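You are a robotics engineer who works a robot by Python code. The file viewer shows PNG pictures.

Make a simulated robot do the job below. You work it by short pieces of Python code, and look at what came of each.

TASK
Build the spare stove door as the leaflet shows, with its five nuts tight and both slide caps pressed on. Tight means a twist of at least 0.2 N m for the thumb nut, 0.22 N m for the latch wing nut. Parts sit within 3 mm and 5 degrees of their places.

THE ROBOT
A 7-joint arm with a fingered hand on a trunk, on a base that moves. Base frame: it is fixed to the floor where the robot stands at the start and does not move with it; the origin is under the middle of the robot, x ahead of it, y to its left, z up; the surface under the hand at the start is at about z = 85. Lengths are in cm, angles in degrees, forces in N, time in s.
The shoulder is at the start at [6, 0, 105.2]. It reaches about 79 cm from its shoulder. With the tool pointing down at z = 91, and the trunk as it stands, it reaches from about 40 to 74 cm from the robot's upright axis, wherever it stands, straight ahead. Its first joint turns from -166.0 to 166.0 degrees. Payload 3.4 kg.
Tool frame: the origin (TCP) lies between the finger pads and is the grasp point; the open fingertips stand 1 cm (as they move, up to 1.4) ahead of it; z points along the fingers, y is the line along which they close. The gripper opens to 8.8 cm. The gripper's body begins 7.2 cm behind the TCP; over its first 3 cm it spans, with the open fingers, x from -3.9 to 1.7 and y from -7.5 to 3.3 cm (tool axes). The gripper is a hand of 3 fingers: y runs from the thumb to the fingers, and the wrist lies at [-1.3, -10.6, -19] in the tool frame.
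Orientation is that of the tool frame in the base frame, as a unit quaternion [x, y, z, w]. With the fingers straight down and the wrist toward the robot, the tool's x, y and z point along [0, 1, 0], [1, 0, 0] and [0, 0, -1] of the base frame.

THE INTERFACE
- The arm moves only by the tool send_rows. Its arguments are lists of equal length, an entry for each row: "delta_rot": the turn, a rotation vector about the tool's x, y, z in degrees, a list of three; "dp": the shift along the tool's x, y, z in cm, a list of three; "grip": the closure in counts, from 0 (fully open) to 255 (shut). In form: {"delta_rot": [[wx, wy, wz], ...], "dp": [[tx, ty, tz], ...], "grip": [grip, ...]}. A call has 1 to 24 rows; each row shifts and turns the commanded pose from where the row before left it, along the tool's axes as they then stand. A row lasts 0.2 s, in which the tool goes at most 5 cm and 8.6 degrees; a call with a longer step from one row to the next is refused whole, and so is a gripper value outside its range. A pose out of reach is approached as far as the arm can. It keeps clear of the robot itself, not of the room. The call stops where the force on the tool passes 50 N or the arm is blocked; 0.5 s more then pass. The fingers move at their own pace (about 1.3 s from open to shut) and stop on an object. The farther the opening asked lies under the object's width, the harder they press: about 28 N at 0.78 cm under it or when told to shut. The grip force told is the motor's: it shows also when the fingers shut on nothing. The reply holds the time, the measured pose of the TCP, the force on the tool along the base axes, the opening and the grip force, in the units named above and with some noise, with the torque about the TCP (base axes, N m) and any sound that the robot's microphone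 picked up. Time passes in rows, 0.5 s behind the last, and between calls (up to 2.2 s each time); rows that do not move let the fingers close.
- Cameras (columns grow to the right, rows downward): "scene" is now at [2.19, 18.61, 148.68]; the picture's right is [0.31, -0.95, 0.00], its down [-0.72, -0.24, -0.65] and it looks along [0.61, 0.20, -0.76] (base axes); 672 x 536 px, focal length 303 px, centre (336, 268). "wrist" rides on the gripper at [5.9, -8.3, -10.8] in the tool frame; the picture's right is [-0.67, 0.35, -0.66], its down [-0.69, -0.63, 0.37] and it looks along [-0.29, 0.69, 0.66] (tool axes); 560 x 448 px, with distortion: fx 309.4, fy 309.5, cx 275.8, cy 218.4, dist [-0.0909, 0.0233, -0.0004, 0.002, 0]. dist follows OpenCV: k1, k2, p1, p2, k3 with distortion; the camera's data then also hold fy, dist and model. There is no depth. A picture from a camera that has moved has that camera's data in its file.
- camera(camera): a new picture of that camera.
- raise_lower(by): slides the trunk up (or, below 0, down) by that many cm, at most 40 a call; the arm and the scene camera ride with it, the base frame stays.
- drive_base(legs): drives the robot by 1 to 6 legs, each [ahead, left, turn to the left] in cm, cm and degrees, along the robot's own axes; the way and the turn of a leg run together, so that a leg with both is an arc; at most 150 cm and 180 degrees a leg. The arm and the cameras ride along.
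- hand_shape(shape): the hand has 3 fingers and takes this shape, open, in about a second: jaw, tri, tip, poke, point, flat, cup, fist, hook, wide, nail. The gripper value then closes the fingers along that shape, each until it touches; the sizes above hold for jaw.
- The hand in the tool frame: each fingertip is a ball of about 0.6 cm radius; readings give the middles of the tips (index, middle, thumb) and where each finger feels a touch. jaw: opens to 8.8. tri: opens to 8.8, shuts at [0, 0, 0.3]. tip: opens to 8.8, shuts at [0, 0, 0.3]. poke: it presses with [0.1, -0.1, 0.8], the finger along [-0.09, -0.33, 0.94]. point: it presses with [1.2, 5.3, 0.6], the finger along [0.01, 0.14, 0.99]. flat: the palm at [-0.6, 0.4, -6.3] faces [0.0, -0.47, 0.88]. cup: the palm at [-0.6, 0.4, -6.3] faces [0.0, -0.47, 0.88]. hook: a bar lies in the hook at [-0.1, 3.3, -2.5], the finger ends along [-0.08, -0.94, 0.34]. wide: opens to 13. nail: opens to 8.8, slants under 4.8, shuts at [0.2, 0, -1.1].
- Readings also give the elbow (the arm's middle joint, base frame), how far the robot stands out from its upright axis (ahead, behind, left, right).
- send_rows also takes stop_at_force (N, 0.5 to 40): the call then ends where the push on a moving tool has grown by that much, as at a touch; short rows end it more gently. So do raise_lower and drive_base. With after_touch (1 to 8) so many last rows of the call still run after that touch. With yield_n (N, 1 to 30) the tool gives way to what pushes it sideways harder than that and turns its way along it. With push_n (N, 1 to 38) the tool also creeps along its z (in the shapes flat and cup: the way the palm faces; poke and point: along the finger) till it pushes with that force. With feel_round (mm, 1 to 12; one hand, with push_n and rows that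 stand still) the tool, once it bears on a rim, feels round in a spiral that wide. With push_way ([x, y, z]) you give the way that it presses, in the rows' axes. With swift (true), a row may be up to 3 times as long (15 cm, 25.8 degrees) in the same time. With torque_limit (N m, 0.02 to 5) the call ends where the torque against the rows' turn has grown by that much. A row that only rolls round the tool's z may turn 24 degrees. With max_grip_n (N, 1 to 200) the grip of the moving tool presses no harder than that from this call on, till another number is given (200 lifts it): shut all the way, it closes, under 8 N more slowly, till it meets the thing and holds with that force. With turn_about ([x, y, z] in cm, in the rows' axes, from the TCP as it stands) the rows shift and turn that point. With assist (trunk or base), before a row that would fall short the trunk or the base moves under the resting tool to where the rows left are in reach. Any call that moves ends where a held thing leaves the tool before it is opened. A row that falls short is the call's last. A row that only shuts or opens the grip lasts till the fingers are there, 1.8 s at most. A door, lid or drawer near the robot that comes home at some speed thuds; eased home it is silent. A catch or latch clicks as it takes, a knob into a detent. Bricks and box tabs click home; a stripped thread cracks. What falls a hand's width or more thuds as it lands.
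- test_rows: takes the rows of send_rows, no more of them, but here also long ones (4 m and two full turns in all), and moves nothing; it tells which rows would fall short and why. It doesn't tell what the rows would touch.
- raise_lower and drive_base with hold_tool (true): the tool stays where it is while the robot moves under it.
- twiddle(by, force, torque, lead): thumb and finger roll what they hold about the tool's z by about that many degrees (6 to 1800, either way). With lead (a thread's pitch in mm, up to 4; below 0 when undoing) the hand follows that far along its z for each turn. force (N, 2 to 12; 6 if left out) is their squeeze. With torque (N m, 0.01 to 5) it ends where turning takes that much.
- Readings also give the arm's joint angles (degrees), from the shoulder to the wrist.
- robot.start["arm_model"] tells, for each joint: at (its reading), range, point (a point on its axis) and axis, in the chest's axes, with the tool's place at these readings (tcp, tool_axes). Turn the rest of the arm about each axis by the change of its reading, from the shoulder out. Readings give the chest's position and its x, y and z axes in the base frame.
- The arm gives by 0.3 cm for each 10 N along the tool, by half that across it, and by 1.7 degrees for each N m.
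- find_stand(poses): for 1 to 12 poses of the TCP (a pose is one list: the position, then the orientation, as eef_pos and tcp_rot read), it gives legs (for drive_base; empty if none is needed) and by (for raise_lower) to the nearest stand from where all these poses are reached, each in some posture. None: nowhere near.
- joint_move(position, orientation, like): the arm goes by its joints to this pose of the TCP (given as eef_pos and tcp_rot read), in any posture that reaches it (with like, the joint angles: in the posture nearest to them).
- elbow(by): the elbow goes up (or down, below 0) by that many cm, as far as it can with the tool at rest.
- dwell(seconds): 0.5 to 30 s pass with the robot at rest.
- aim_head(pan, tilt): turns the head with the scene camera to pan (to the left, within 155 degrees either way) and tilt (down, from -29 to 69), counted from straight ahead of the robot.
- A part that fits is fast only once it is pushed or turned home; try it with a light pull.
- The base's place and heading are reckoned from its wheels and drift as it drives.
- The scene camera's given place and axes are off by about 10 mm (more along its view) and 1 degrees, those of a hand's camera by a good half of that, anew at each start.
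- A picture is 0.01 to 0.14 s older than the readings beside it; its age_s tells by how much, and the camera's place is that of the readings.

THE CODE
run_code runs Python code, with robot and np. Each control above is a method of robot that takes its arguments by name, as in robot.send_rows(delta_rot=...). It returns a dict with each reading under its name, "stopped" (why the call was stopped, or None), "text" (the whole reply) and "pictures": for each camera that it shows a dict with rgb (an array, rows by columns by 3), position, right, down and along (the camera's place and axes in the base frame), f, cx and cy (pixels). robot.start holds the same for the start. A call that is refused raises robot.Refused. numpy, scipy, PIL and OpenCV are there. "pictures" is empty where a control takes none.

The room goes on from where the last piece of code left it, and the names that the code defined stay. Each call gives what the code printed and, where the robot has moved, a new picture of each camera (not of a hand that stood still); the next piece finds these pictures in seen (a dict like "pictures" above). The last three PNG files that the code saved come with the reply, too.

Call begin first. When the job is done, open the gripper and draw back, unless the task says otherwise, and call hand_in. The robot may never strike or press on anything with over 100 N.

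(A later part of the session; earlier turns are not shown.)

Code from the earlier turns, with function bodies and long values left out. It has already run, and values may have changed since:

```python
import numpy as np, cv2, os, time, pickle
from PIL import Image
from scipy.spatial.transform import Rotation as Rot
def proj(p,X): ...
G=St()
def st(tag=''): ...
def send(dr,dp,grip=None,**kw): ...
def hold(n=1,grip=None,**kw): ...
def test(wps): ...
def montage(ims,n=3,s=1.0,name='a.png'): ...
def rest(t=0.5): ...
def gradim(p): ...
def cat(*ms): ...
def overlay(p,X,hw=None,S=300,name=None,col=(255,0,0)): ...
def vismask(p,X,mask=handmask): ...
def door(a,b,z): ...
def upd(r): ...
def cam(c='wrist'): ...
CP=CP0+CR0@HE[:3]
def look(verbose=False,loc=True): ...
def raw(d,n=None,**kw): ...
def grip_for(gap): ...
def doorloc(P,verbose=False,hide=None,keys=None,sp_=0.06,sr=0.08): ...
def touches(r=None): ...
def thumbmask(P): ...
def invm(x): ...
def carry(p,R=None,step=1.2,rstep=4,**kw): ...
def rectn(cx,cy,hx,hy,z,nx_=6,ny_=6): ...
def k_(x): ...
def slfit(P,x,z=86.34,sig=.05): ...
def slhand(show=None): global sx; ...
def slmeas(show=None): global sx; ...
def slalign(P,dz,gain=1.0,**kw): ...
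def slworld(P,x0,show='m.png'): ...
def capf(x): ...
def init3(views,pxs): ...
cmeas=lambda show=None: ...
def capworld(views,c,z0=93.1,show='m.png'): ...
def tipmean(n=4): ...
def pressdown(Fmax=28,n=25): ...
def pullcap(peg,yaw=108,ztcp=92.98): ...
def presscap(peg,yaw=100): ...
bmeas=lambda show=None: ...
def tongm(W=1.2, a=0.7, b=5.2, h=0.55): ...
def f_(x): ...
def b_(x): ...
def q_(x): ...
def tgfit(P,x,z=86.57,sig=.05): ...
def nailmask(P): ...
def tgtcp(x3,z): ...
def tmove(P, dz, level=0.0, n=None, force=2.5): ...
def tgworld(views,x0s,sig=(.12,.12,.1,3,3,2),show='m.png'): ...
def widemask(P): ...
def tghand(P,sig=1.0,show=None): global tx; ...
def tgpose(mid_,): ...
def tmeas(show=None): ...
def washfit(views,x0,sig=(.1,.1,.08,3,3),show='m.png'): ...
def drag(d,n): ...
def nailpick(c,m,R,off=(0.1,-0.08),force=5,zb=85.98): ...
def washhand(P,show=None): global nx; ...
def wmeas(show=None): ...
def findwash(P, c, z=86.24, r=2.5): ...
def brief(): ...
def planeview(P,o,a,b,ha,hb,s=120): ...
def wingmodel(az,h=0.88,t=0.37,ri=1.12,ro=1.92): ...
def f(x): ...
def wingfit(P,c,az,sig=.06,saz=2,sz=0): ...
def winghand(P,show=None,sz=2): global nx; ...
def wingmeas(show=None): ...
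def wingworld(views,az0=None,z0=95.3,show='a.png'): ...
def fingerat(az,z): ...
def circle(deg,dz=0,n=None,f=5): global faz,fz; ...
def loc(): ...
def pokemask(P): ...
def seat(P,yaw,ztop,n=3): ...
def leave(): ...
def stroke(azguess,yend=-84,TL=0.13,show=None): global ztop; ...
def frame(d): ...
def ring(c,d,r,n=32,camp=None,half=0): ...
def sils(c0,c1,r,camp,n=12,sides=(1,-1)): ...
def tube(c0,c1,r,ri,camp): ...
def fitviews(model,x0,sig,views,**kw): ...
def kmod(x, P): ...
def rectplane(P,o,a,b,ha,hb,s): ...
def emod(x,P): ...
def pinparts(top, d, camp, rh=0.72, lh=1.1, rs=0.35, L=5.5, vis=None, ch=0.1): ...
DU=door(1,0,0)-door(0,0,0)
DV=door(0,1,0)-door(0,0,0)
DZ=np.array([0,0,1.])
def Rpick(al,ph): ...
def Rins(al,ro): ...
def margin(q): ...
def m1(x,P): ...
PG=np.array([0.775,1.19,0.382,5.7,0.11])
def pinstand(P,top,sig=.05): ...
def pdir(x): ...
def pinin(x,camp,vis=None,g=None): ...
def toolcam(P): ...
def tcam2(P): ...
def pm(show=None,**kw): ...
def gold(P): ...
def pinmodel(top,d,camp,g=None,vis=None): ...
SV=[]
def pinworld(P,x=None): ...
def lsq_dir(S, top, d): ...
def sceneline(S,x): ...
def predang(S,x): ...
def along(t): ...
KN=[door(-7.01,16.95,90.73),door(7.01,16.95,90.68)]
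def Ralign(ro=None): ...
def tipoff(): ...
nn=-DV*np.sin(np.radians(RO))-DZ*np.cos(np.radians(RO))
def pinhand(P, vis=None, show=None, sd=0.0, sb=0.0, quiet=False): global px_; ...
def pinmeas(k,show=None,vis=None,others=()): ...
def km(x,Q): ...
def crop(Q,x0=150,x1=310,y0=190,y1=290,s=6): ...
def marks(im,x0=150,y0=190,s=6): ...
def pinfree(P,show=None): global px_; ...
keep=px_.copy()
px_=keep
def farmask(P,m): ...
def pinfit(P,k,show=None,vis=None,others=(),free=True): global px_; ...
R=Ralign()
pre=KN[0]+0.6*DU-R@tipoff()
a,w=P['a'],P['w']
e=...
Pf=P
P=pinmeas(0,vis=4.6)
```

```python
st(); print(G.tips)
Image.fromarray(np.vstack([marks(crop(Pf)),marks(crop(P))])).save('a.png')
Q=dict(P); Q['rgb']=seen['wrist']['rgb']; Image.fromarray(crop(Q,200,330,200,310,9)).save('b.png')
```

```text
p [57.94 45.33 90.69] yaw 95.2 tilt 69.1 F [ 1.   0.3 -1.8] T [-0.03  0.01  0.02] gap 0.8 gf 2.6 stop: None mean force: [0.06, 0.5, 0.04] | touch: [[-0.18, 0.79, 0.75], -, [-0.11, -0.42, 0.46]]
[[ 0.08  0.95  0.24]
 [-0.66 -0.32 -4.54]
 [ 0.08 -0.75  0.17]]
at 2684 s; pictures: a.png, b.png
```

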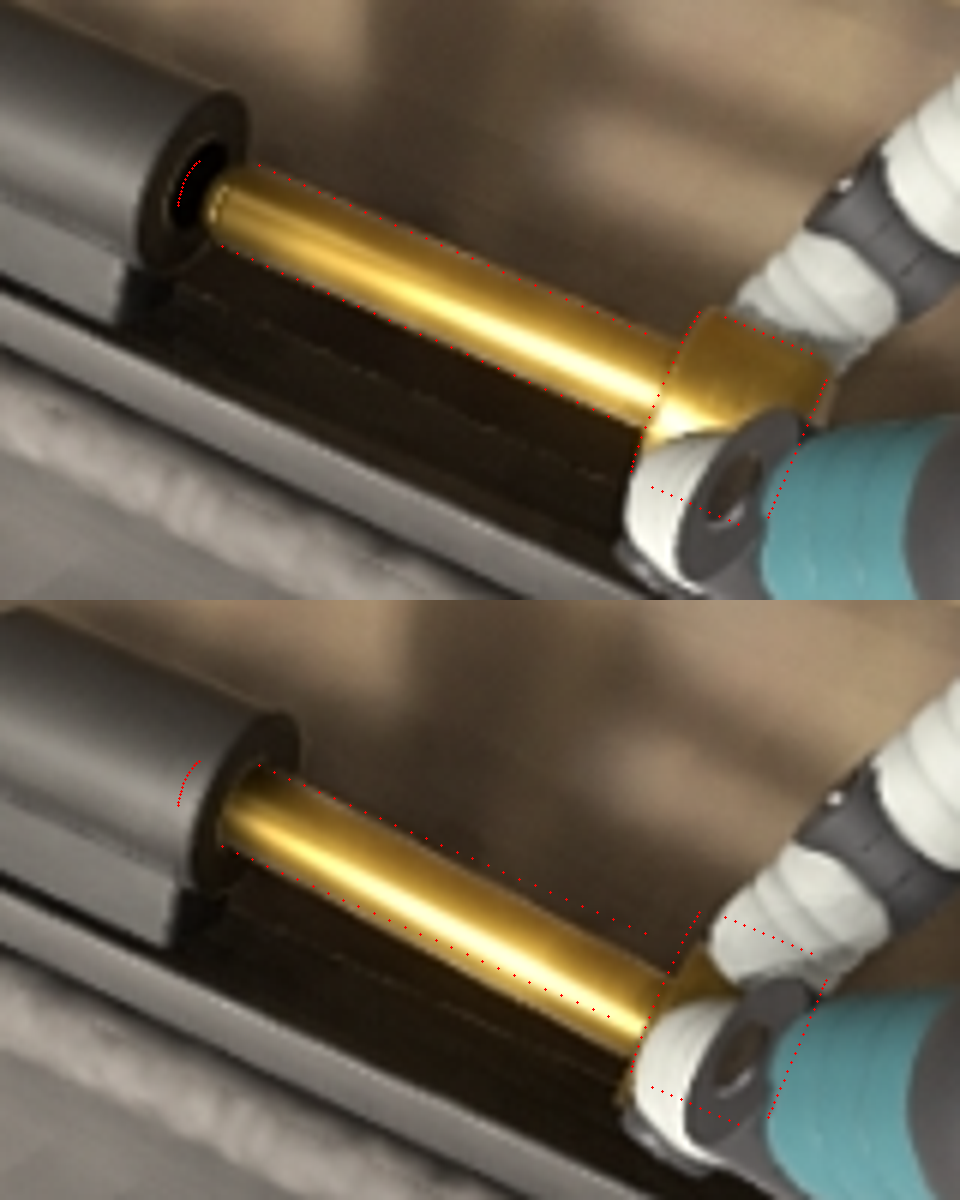

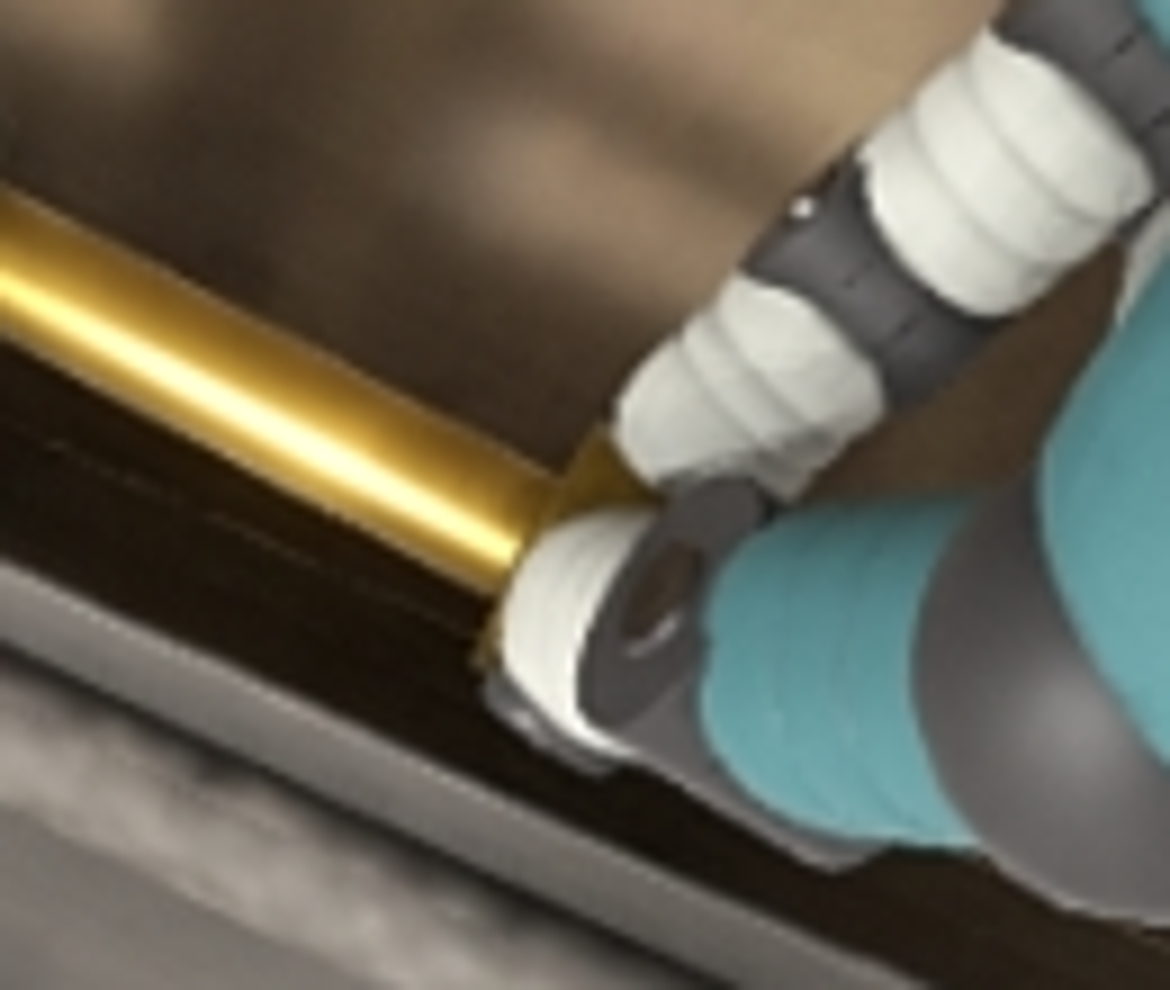

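```python
def doorc(p): q=np.array(p)-door(0,0,0); return np.array([q@DU,q@DV,q[2]])
dT=pdir(np.array([0,0,0,54,2.])); nT=np.array([-np.cos(np.radians(54)),0,np.sin(np.radians(54))])
def headfromtouch():
    t=touches()
    if t[0] is None or t[2] is None: return None
    A,B=[np.array([p[1],p@nT]) for p in (t[0],t[2])]; mid=(A+B)/2; c=np.linalg.norm(A-B); u=(A-B)/c; h=np.sqrt(max(0,0.78**2-c*c/4))
    return (mid+h*np.array([-u[1],u[0]])).round(2)
def rep():
    print('tcp',doorc(G.p).round(2),'F',G.f.round(1),'gap',G.gap,'gf',G.r['finger_force'],'touch',touches()[0],touches()[2],'head(y,n)',headfromtouch(),'index',doorc(G.p+G.R@G.tips[0]).round(2),G.r['stopped'])
rep(); hc=1.0*nT+[0,0.08,0]; print('head',doorc(G.p+G.R@hc))
dR=Rins(54,66)@Rins(54,62).T; rv=np.degrees(Rot.from_matrix(dR).as_rotvec()); R2=np.linalg.matrix_power(dR,5)@G.R
print(test([(G.p+G.R@hc-R2@hc+[0,0,0.4],R2)]))
for k in range(2):
    Rk=G.R.copy(); dr=[];dp=[]
    for j in range(3):
        dr.append((Rk.T@rv*10/12).tolist()); dp.append((Rk.T@(0.06*DZ-0.015*DV-0.012*DU)).tolist()); Rk=Rot.from_rotvec(np.radians(rv*10/12)).as_matrix()@Rk
    send(dr,dp,turn_about=hc.tolist(),stop_at_force=6); rep()
    if G.r['stopped'] or touches()[0] is None: break
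P=look(loc=False); Image.fromarray(crop(P,150,330,180,320,7)).save('a.png')
```

```text
tcp [-1.96 17.28 90.69] F [ 1.   0.3 -1.8] gap 0.8 gf 2.6 touch [-0.18  0.79  0.75] [-0.11 -0.42  0.46] head(y,n) [0.08 1.04] index [-2.21 17.59 89.79] None
head [-1.964 16.435 90.147]
every row is in reach
fingertips at the last pose, as now bent (base frame): [[36.2, 63.3, 89.9], [38.3, 67.6, 91.3], [36.4, 63.2, 91.4]]
tcp [-1.99 17.16 90.78] F [0.6 2.1 0. ] gap 0.86 gf 5.1 touch [-0.2   0.94  0.74] [-0.01 -0.27  0.41] head(y,n) [0.2  0.96] index [-2.34 17.33 89.78] None
tcp [-1.99 17.2  90.83] F [ 1.2  3.1 -1.9] gap 0.73 gf 5.7 touch [-0.2   0.91  0.71] [ 0.04 -0.35  0.41] head(y,n) [0.16 0.9 ] index [-2.26 17.19 89.95] None
at 2687 s; pictures: scene, wrist, a.png
```

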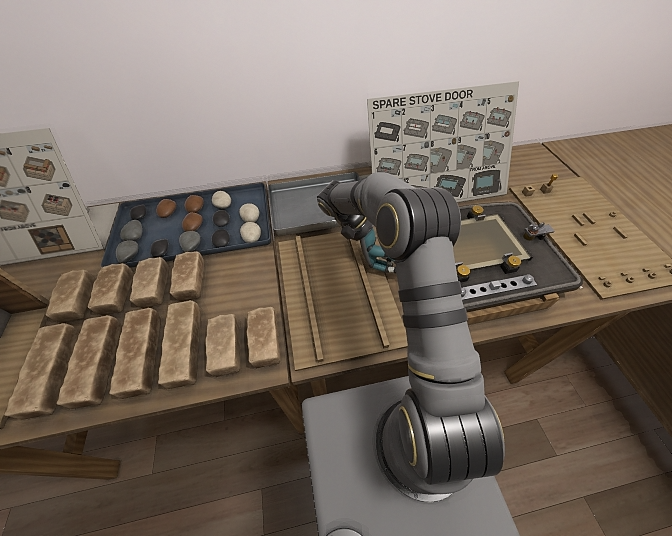

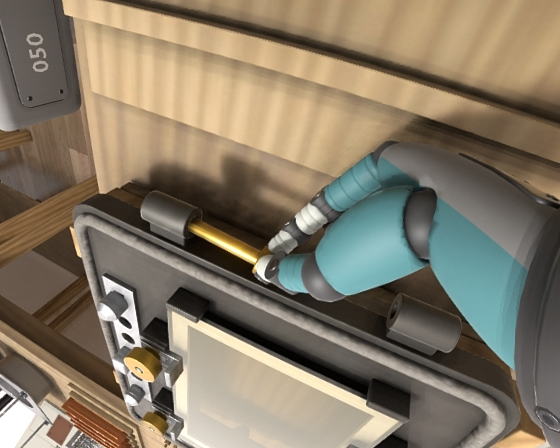

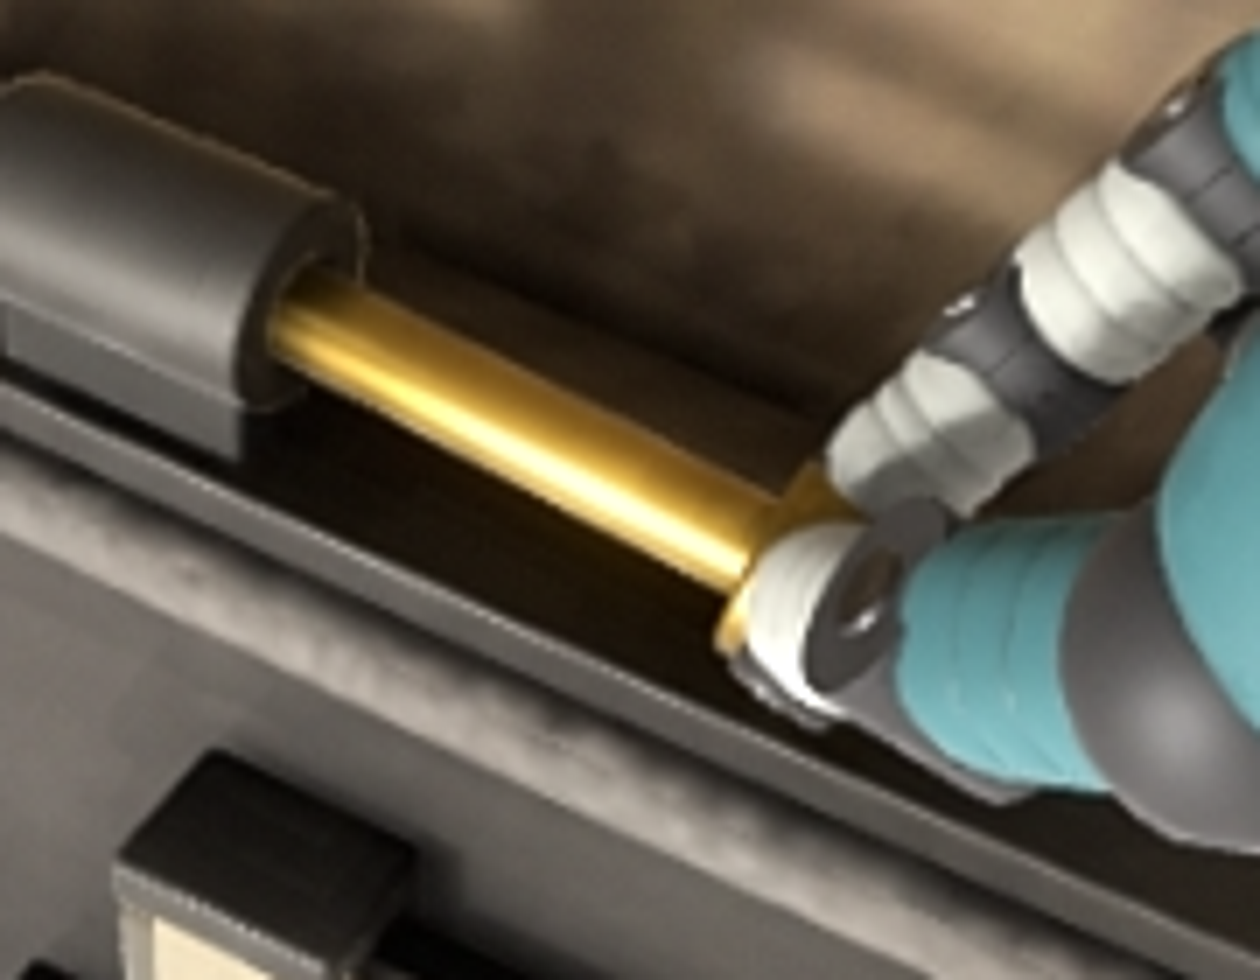

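```python
nw=G.R@nT; step=0.195*nw-0.045*DZ-0.015*DU
print(nw, [grip_for(g) for g in (1.3,1.6,1.8,1.8)])
r=upd(robot.send_rows(delta_rot=[[0,0,0]]*4,dp=[(G.R.T@step).tolist()]*4,grip=[int(grip_for(g)) for g in (1.3,1.6,1.8,1.8)],stop_at_force=8)); G.grip=grip_for(1.8)
rep(); print(G.tips)
P=look(loc=False); Image.fromarray(crop(P,150,330,180,320,7)).save('a.png')
```

```text
[-0.019 -0.99  -0.14 ] [217, 209, 203, 203]
tcp [-1.96 16.27 90.48] F [1.8 2.4 0.4] gap 1.79 gf 0.2 touch None [-0.12 -0.98  0.59] head(y,n) None index [-2.26 16.27 88.97] None
[[ 0.05  1.51  0.31]
 [-0.75 -0.16 -4.72]
 [ 0.08 -1.2   0.21]]
at 2688 s; pictures: scene, wrist, a.png
```

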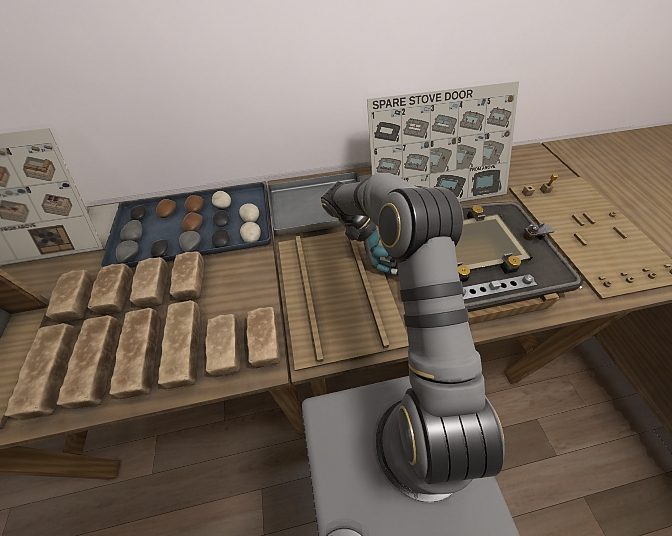

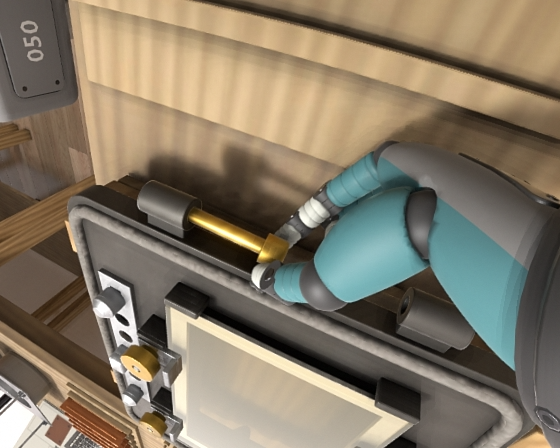

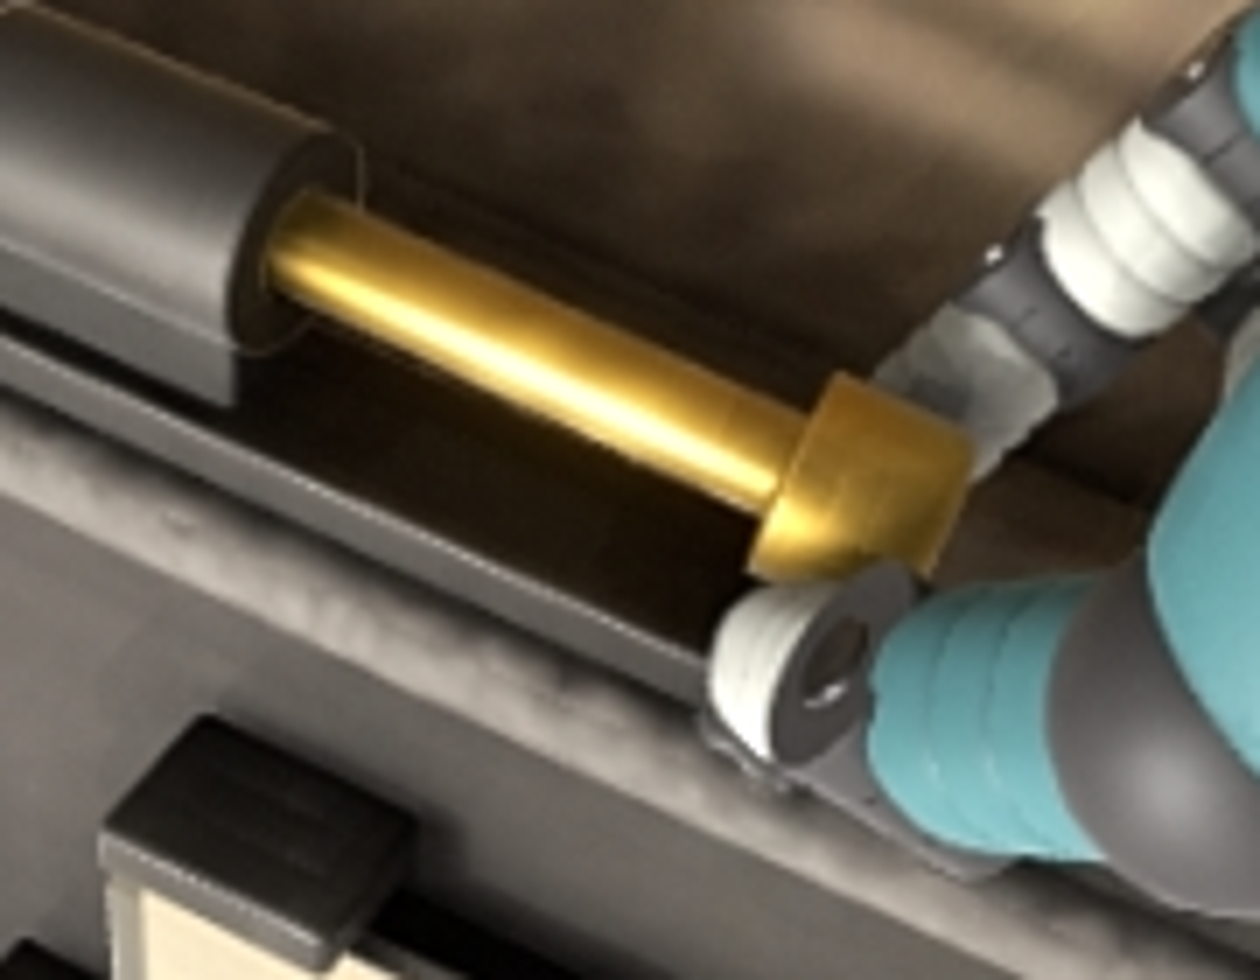

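```python
def knuckleloc(P,k,hideX):
    P['mask']=thumbmask(P); doorloc(P,hide=hideX); m=(P['mask']>0).astype(np.uint8)*255
    cv2.fillConvexPoly(m,cv2.convexHull(np.array(proj(P,hideX)).astype(np.int32)),0); Q=dict(P); Q['mask']=m
    w=KN[k]-P['position']; w-=DU*(w@DU); w/=np.linalg.norm(w); a=np.cross(-DU,w)
    km=lambda x,Q:tube(KN[k]+x[0]*DU+x[1]*a-2.8*DU,KN[k]+x[0]*DU+x[1]*a,0.845,0.39,Q['position'])
    x,sk=fitviews(km,[0,0],[.05,.05],[Q],it=8,n=40); P.update(K=KN[k]+x[0]*DU+x[1]*a,w=w,a=a); return P['K']
def stuck(P,k,x0,sig=(.1,.15,.15),show='a.png'):
    # pin through the bore's mouth: depth of the tip, head's offset in b and z
    K=knuckleloc(P,k,np.vstack([ring(KN[k]+0.1*DU,DU,0.5)[0],ring(KN[k]+(5.7-x0[0])*DU,DU,1.0)[0]]))
    def geo(x):
        Lh=PG[3]-0.6-x[0]; v=x[1]*DV+x[2]*DZ; h=K+v+DU*np.sqrt(Lh**2-v@v); d=(K-h)/Lh; return h,d
    vis=5.7-x0[0]-0.5
    def md(x,Q): h,d=geo(x); return pinmodel(h-0.6*d,d,Q['position'],vis=vis)
    out=[]
    for Q in (gold(P),dict(P)):
        gradim(Q); Q['mask']=thumbmask(P); x,s=fitviews(md,x0,sig,[Q],it=16,n=60); h,d=geo(x); t=P['tR'].T@(h-P['tp']); out.append(x)
        print('depth %.2f db %.2f dz %.2f score %.1f'%(*x,s),'head in tool',t.round(2),'y,n,d',np.round([t[1],t@nT,t@dT],2))
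    x=np.mean(out,0)
    if show: overlay(P,md(x,P)[0],S=900,hw=80,name=show)
    return x,geo(x)
x,(h,d)=stuck(P,0,[0.2,-0.45,-0.3]); print(doorc(P['tp']),doorc(P['K']),P['dx'])
```

```text
depth 0.52 db -0.50 dz -0.47 score 6.5 head in tool [0.27 0.27 0.15] y,n,d [ 0.27 -0.04  0.32]
depth 0.48 db -0.52 dz -0.59 score 6.0 head in tool [0.24 0.38 0.16] y,n,d [ 0.38 -0.01  0.3 ]
[-2.101 16.356 90.514] [-6.965 16.934 90.745] [-0.032  0.055  0.042 -0.032  0.124 -0.001]
at 2688 s; pictures: a.png
```

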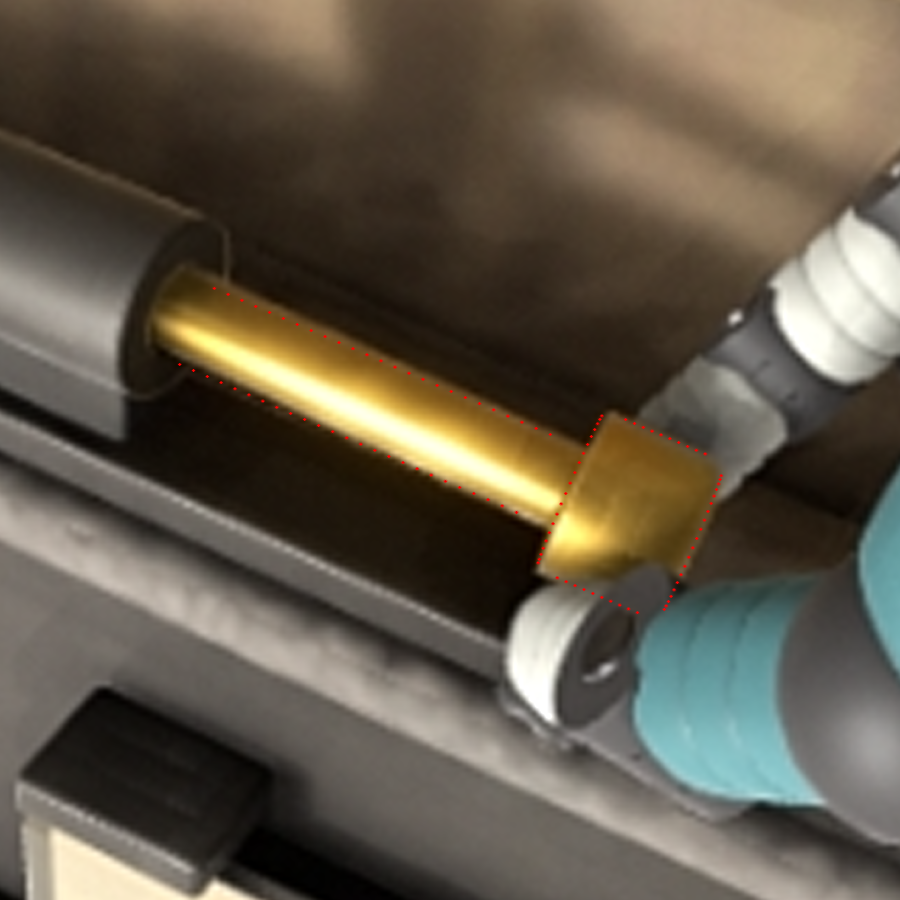

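```python
raw(0.25*DV+0.22*DZ-0.03*DU,n=2); rep()
hold(2,grip=255,max_grip_n=4); rep(); print(G.tips)
P=look(loc=False); x,(h,d)=stuck(P,0,x+[0,0.1,0.15])
```

```text
tcp [-2.11 16.66 90.72] F [-0.6 -0.6 -0.6] gap 1.74 gf 0.0 touch None None head(y,n) None index [-2.4  16.66 89.21] None
tcp [-2.11 16.66 90.71] F [ 0.1 -0.1  1.2] gap 1.13 gf 4.3 touch [0.07 0.92 0.3 ] [ 0.07 -0.5   0.22] head(y,n) [0.2  0.49] index [-2.42 16.56 89.41] None
[[ 0.03  1.28  0.38]
 [-0.82 -0.33 -4.44]
 [ 0.02 -1.01  0.26]]
depth 0.57 db -0.38 dz -0.31 score 6.9 head in tool [0.2  0.26 0.35] y,n,d [0.26 0.16 0.38]
depth 0.51 db -0.16 dz -0.18 score 6.4 head in tool [0.28 0.15 0.11] y,n,d [ 0.15 -0.08  0.3 ]
at 2691 s; pictures: scene, wrist, a.png
```

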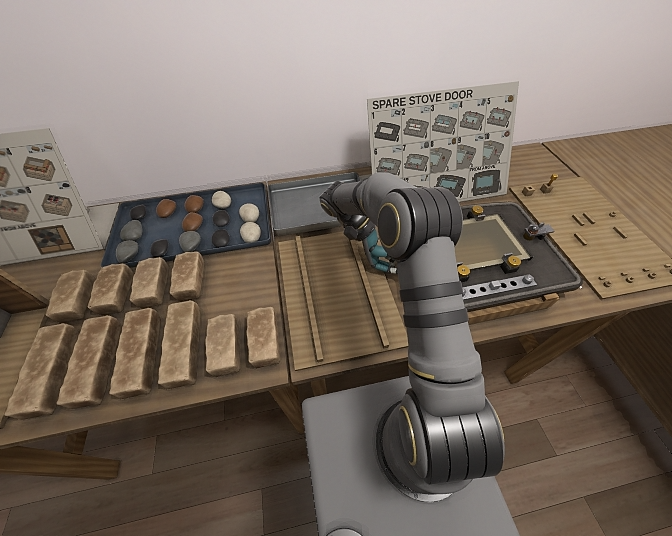

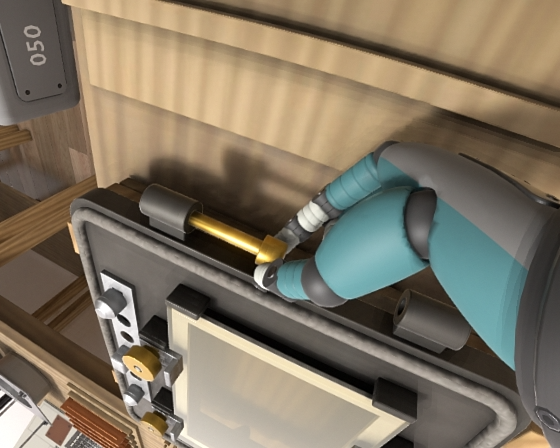

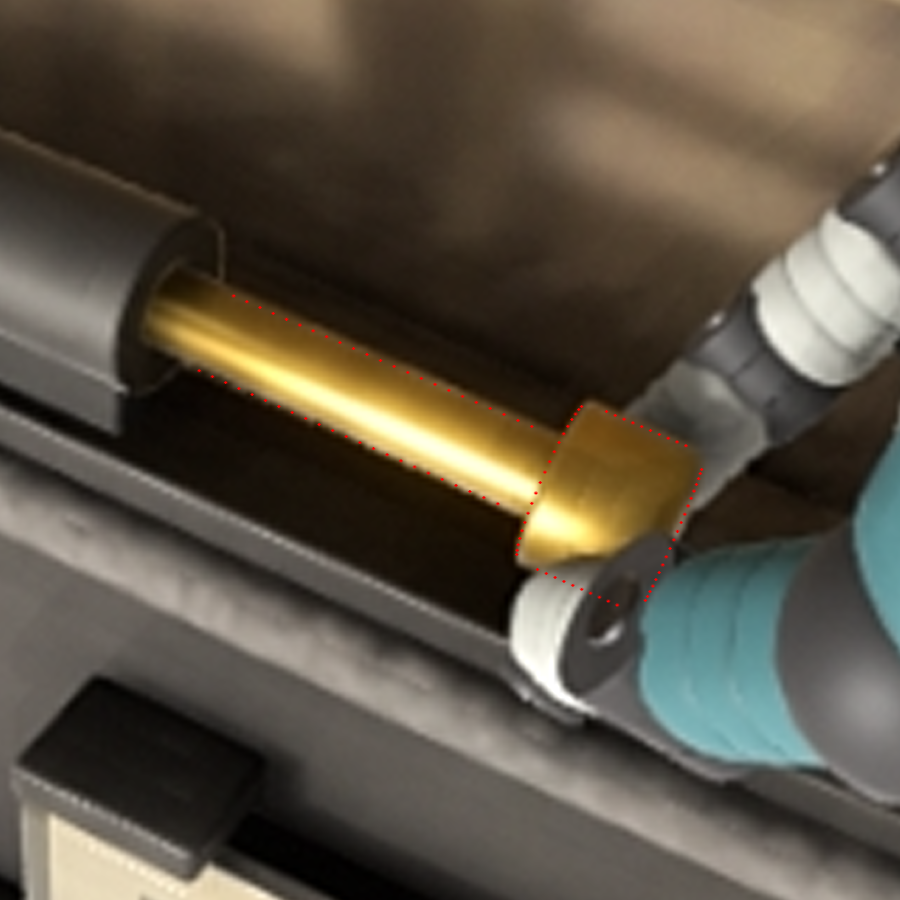

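```python
raw(0.22*DV+0.2*DZ-0.1*DU,n=2,stop_at_force=4); rep()
for k in range(3):
    raw(-0.5*DU,n=3,stop_at_force=3.5); rep()
    if G.r['stopped']: break
rest(); P=look(loc=False); dep=0.55+(-2.11-doorc(G.p)[0]); x,(h,d)=stuck(P,0,[dep,0,0]); print(G.fm,G.r.get('heard'))
```

```text
tcp [-2.29 16.87 90.92] F [ 0.1 -0.5  0.1] gap 0.9 gf 3.4 touch [ 0.33  0.56 -0.32] None head(y,n) None index [-2.49 16.86 90.22] None
tcp [-2.29 16.91 90.89] F [-0.6  0.5  0.8] gap 0.59 gf 3.4 touch None None head(y,n) None index [-2.54 16.94 90.3 ] stopped in row 2: the held thing left the tool; the commanded pose is now the measured one
depth 1.02 db -0.22 dz -0.11 score 5.2 head in tool [0.37 0.28 0.63] y,n,d [0.28 0.29 0.68]
depth 1.06 db -0.35 dz -0.26 score 4.4 head in tool [0.32 0.41 0.78] y,n,d [0.41 0.45 0.73]
[-0.122 -0.923 -0.06 ] None
at 2693 s; pictures: scene, wrist, a.png
```

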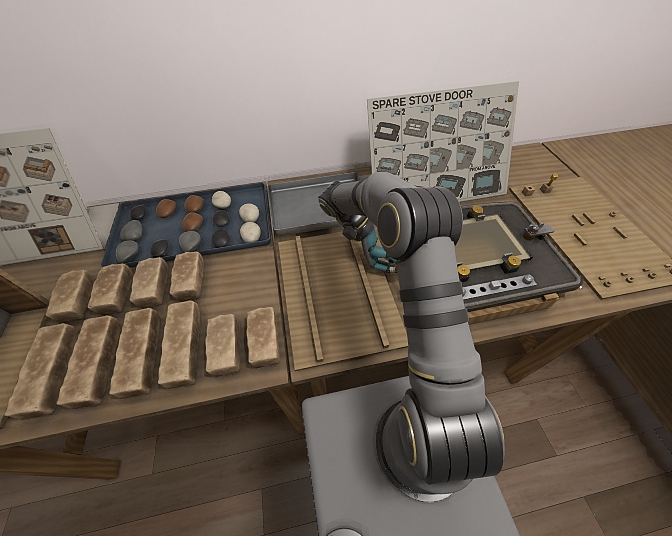

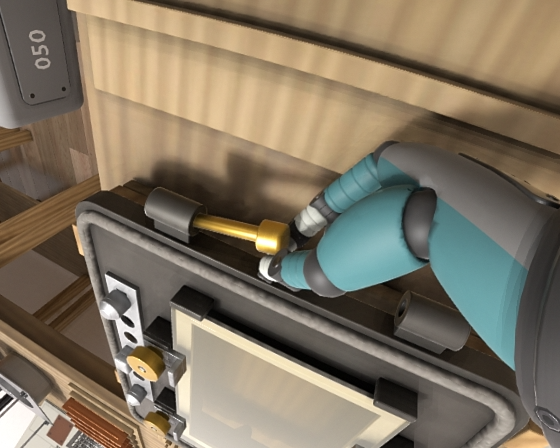

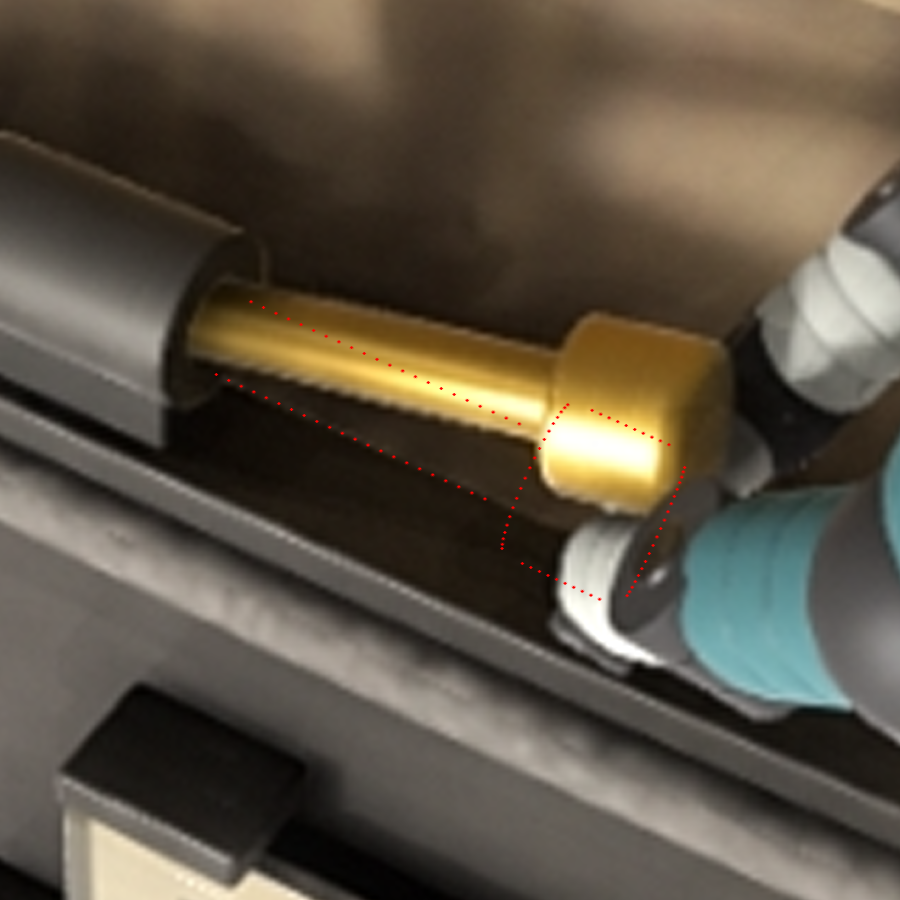

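```python
P=look(loc=False); print(G.tips,touches(),G.fm)
for x0 in ([0.5,1.3,0.2],[0.7,1.6,0.6],[0.5,1.0,-0.2]):
    x,(h,d)=stuck(P,0,x0,sig=(.15,.25,.25))
print(x,doorc(h),np.degrees(np.arccos(-d@DU)),doorc(P['tp']))
S=cam('scene'); Image.fromarray(S['rgb'][220:320,340:460]).resize((960,800),Image.BICUBIC).save('b.png')
```

```text
[[ 0.08  0.73  0.12]
 [-0.79 -0.3  -4.47]
 [-0.06 -0.54  0.21]] [array([ 0.27,  0.6 , -0.33]), None, None] [-0.122 -0.923 -0.06 ]
depth 0.97 db 0.61 dz -0.48 score 5.9 head in tool [0.81 0.77 0.01] y,n,d [ 0.77 -0.47  0.69]
depth 0.60 db 1.22 dz 0.14 score 5.5 head in tool [ 1.03  0.23 -0.7 ] y,n,d [ 0.23 -1.17  0.43]
depth 0.83 db 0.87 dz -0.20 score 5.9 head in tool [ 0.91  0.52 -0.29] y,n,d [ 0.52 -0.77  0.58]
depth 0.59 db 1.23 dz 0.14 score 5.4 head in tool [ 1.03  0.22 -0.7 ] y,n,d [ 0.22 -1.17  0.43]
depth 0.97 db 0.63 dz -0.48 score 5.9 head in tool [ 0.83  0.76 -0.01] y,n,d [ 0.76 -0.49  0.69]
depth 0.62 db 1.21 dz 0.10 score 5.5 head in tool [ 1.02  0.26 -0.67] y,n,d [ 0.26 -1.14  0.44]
[ 0.794  0.919 -0.192] [-2.778 17.861 90.545] 12.560445140680088 [-2.228 16.983 90.9  ]
at 2693 s; pictures: a.png, b.png
```

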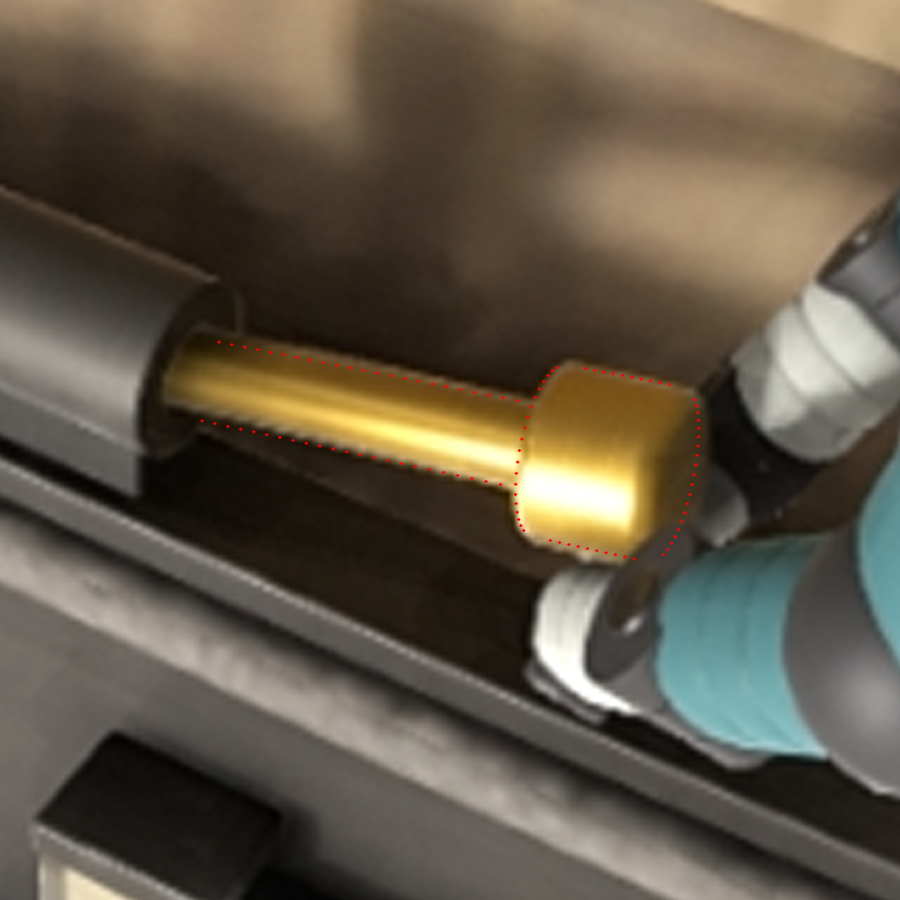

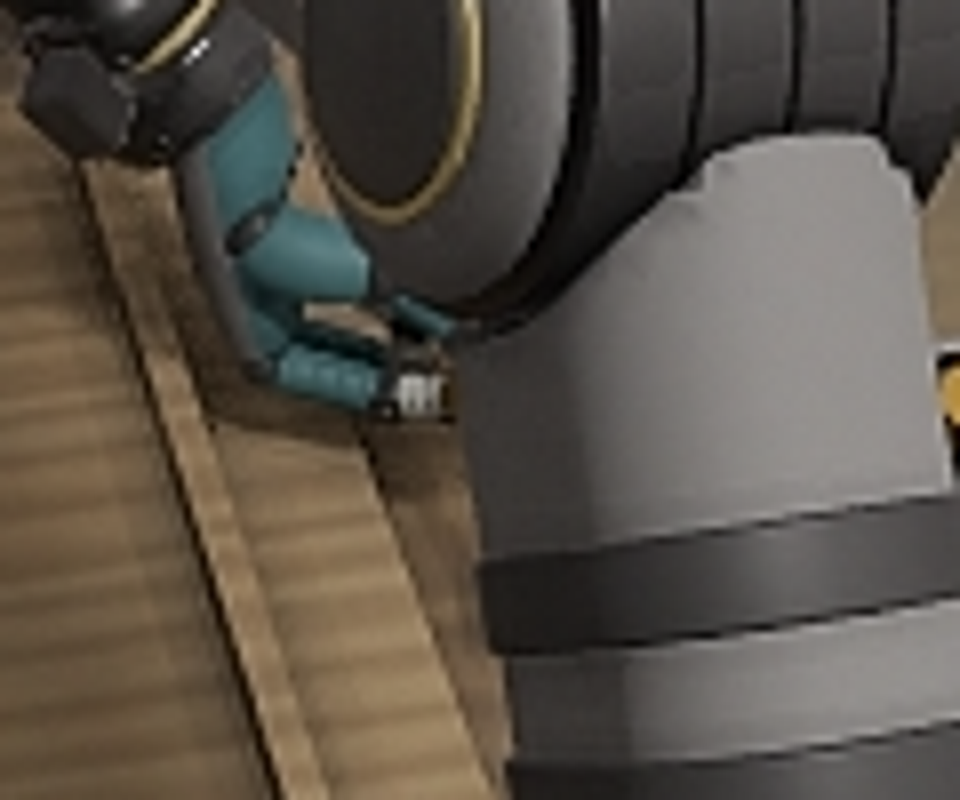

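```python
raw(-0.15*DV-0.35*DZ,n=3,stop_at_force=3); rep()
raw(-0.35*DV-0.25*DZ,n=3,stop_at_force=3); rep()
rest(); P=look(loc=False); x,(h,d)=stuck(P,0,[0.6,0.8,-0.5],sig=(.08,.2,.2)); print(doorc(h),np.degrees(np.arccos(-d@DU)),G.fm)
```

```text
tcp [-2.07 16.71 90.42] F [ 1.3 -0.1  0.4] gap 0.39 gf 2.8 touch None None head(y,n) None index [-2.31 16.62 89.68] None
tcp [-2.15 16.54 90.23] F [0.4 2.9 0. ] gap 0.4 gf 3.0 touch None [-0.29 -0.29  0.66] head(y,n) None index [-2.4  16.45 89.49] None
depth 0.85 db 0.60 dz -0.82 score 6.7 head in tool [ 1.08  0.53 -0.41] y,n,d [ 0.53 -0.97  0.64]
depth 0.66 db 0.99 dz -0.46 score 5.8 head in tool [ 1.21  0.22 -0.87] y,n,d [ 0.22 -1.41  0.48]
[-2.733 17.727 90.113] 13.549436831710528 [0.218 2.777 0.74 ]
at 2695 s; pictures: scene, wrist, a.png
```

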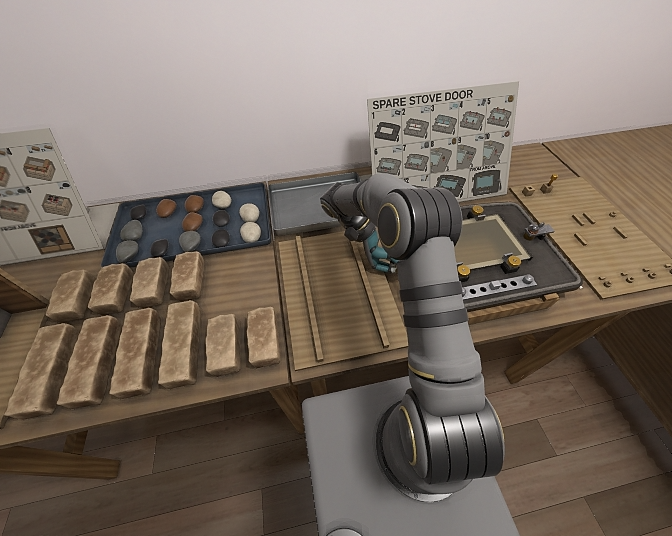

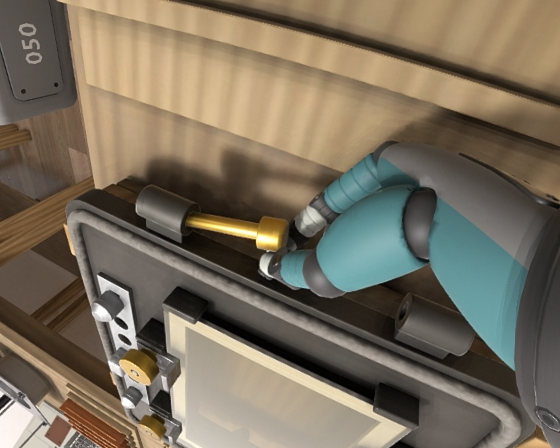

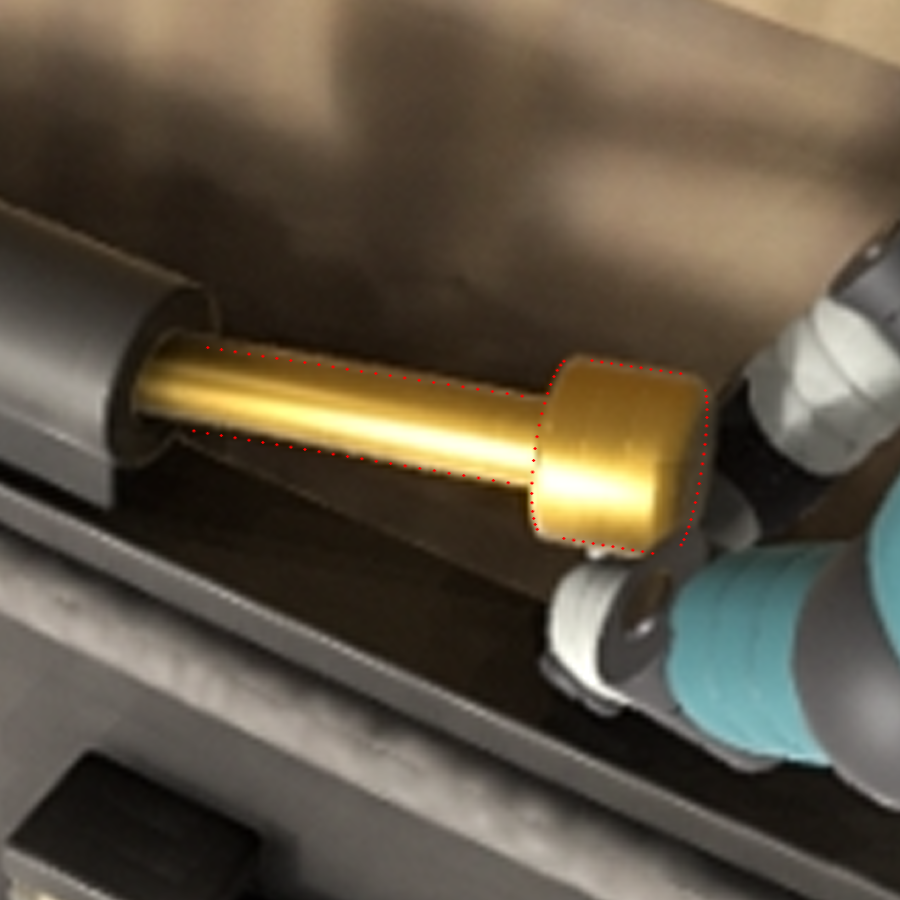

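```python
raw(0.12*DV-0.1*DZ+0.3*DU,n=3,stop_at_force=4); rep()
rest(); P=look(loc=False); x,(h,d)=stuck(P,0,[0.65,0.8,-0.7],sig=(.05,.2,.2)); Pa=P
raw(-0.1*DZ+0.35*DU,n=3,stop_at_force=3); rep()
rest(); P=look(loc=False); x,(h,d)=stuck(P,0,[0.65,0.5,-0.9],sig=(.05,.2,.2)); print(doorc(h),np.degrees(np.arccos(-d@DU)),G.fm)
Image.fromarray(np.hstack([crop(Q,150,330,180,320,5) for Q in (Pa,P)])).save('b.png')
```

```text
tcp [-1.96 16.52 90.16] F [-0.4  1.6  0.1] gap 0.14 gf 2.7 touch None [-0.18 -0.09  0.62] head(y,n) None index [-2.21 16.43 89.42] None
depth 0.81 db 0.65 dz -0.87 score 6.7 head in tool [ 1.27  0.49 -0.35] y,n,d [ 0.49 -1.03  0.84]
depth 0.66 db 0.97 dz -0.58 score 5.8 head in tool [ 1.37  0.24 -0.71] y,n,d [ 0.24 -1.38  0.7 ]
tcp [-1.94 16.5  90.16] F [-0.6  1.2 -0.2] gap 0.15 gf 3.3 touch None None head(y,n) None index [-2.19 16.41 89.42] stopped in row 1: the held thing left the tool; the commanded pose is now the measured one
depth 0.81 db 0.65 dz -0.90 score 6.6 head in tool [ 1.27  0.51 -0.29] y,n,d [ 0.51 -0.98  0.87]
depth 0.66 db 0.98 dz -0.63 score 5.8 head in tool [ 1.37  0.28 -0.66] y,n,d [ 0.28 -1.34  0.73]
[-2.745 17.743 89.985] 14.831348148522263 [-0.105  1.656  0.21 ]
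at 2698 s; pictures: scene, wrist, a.png, b.png
```

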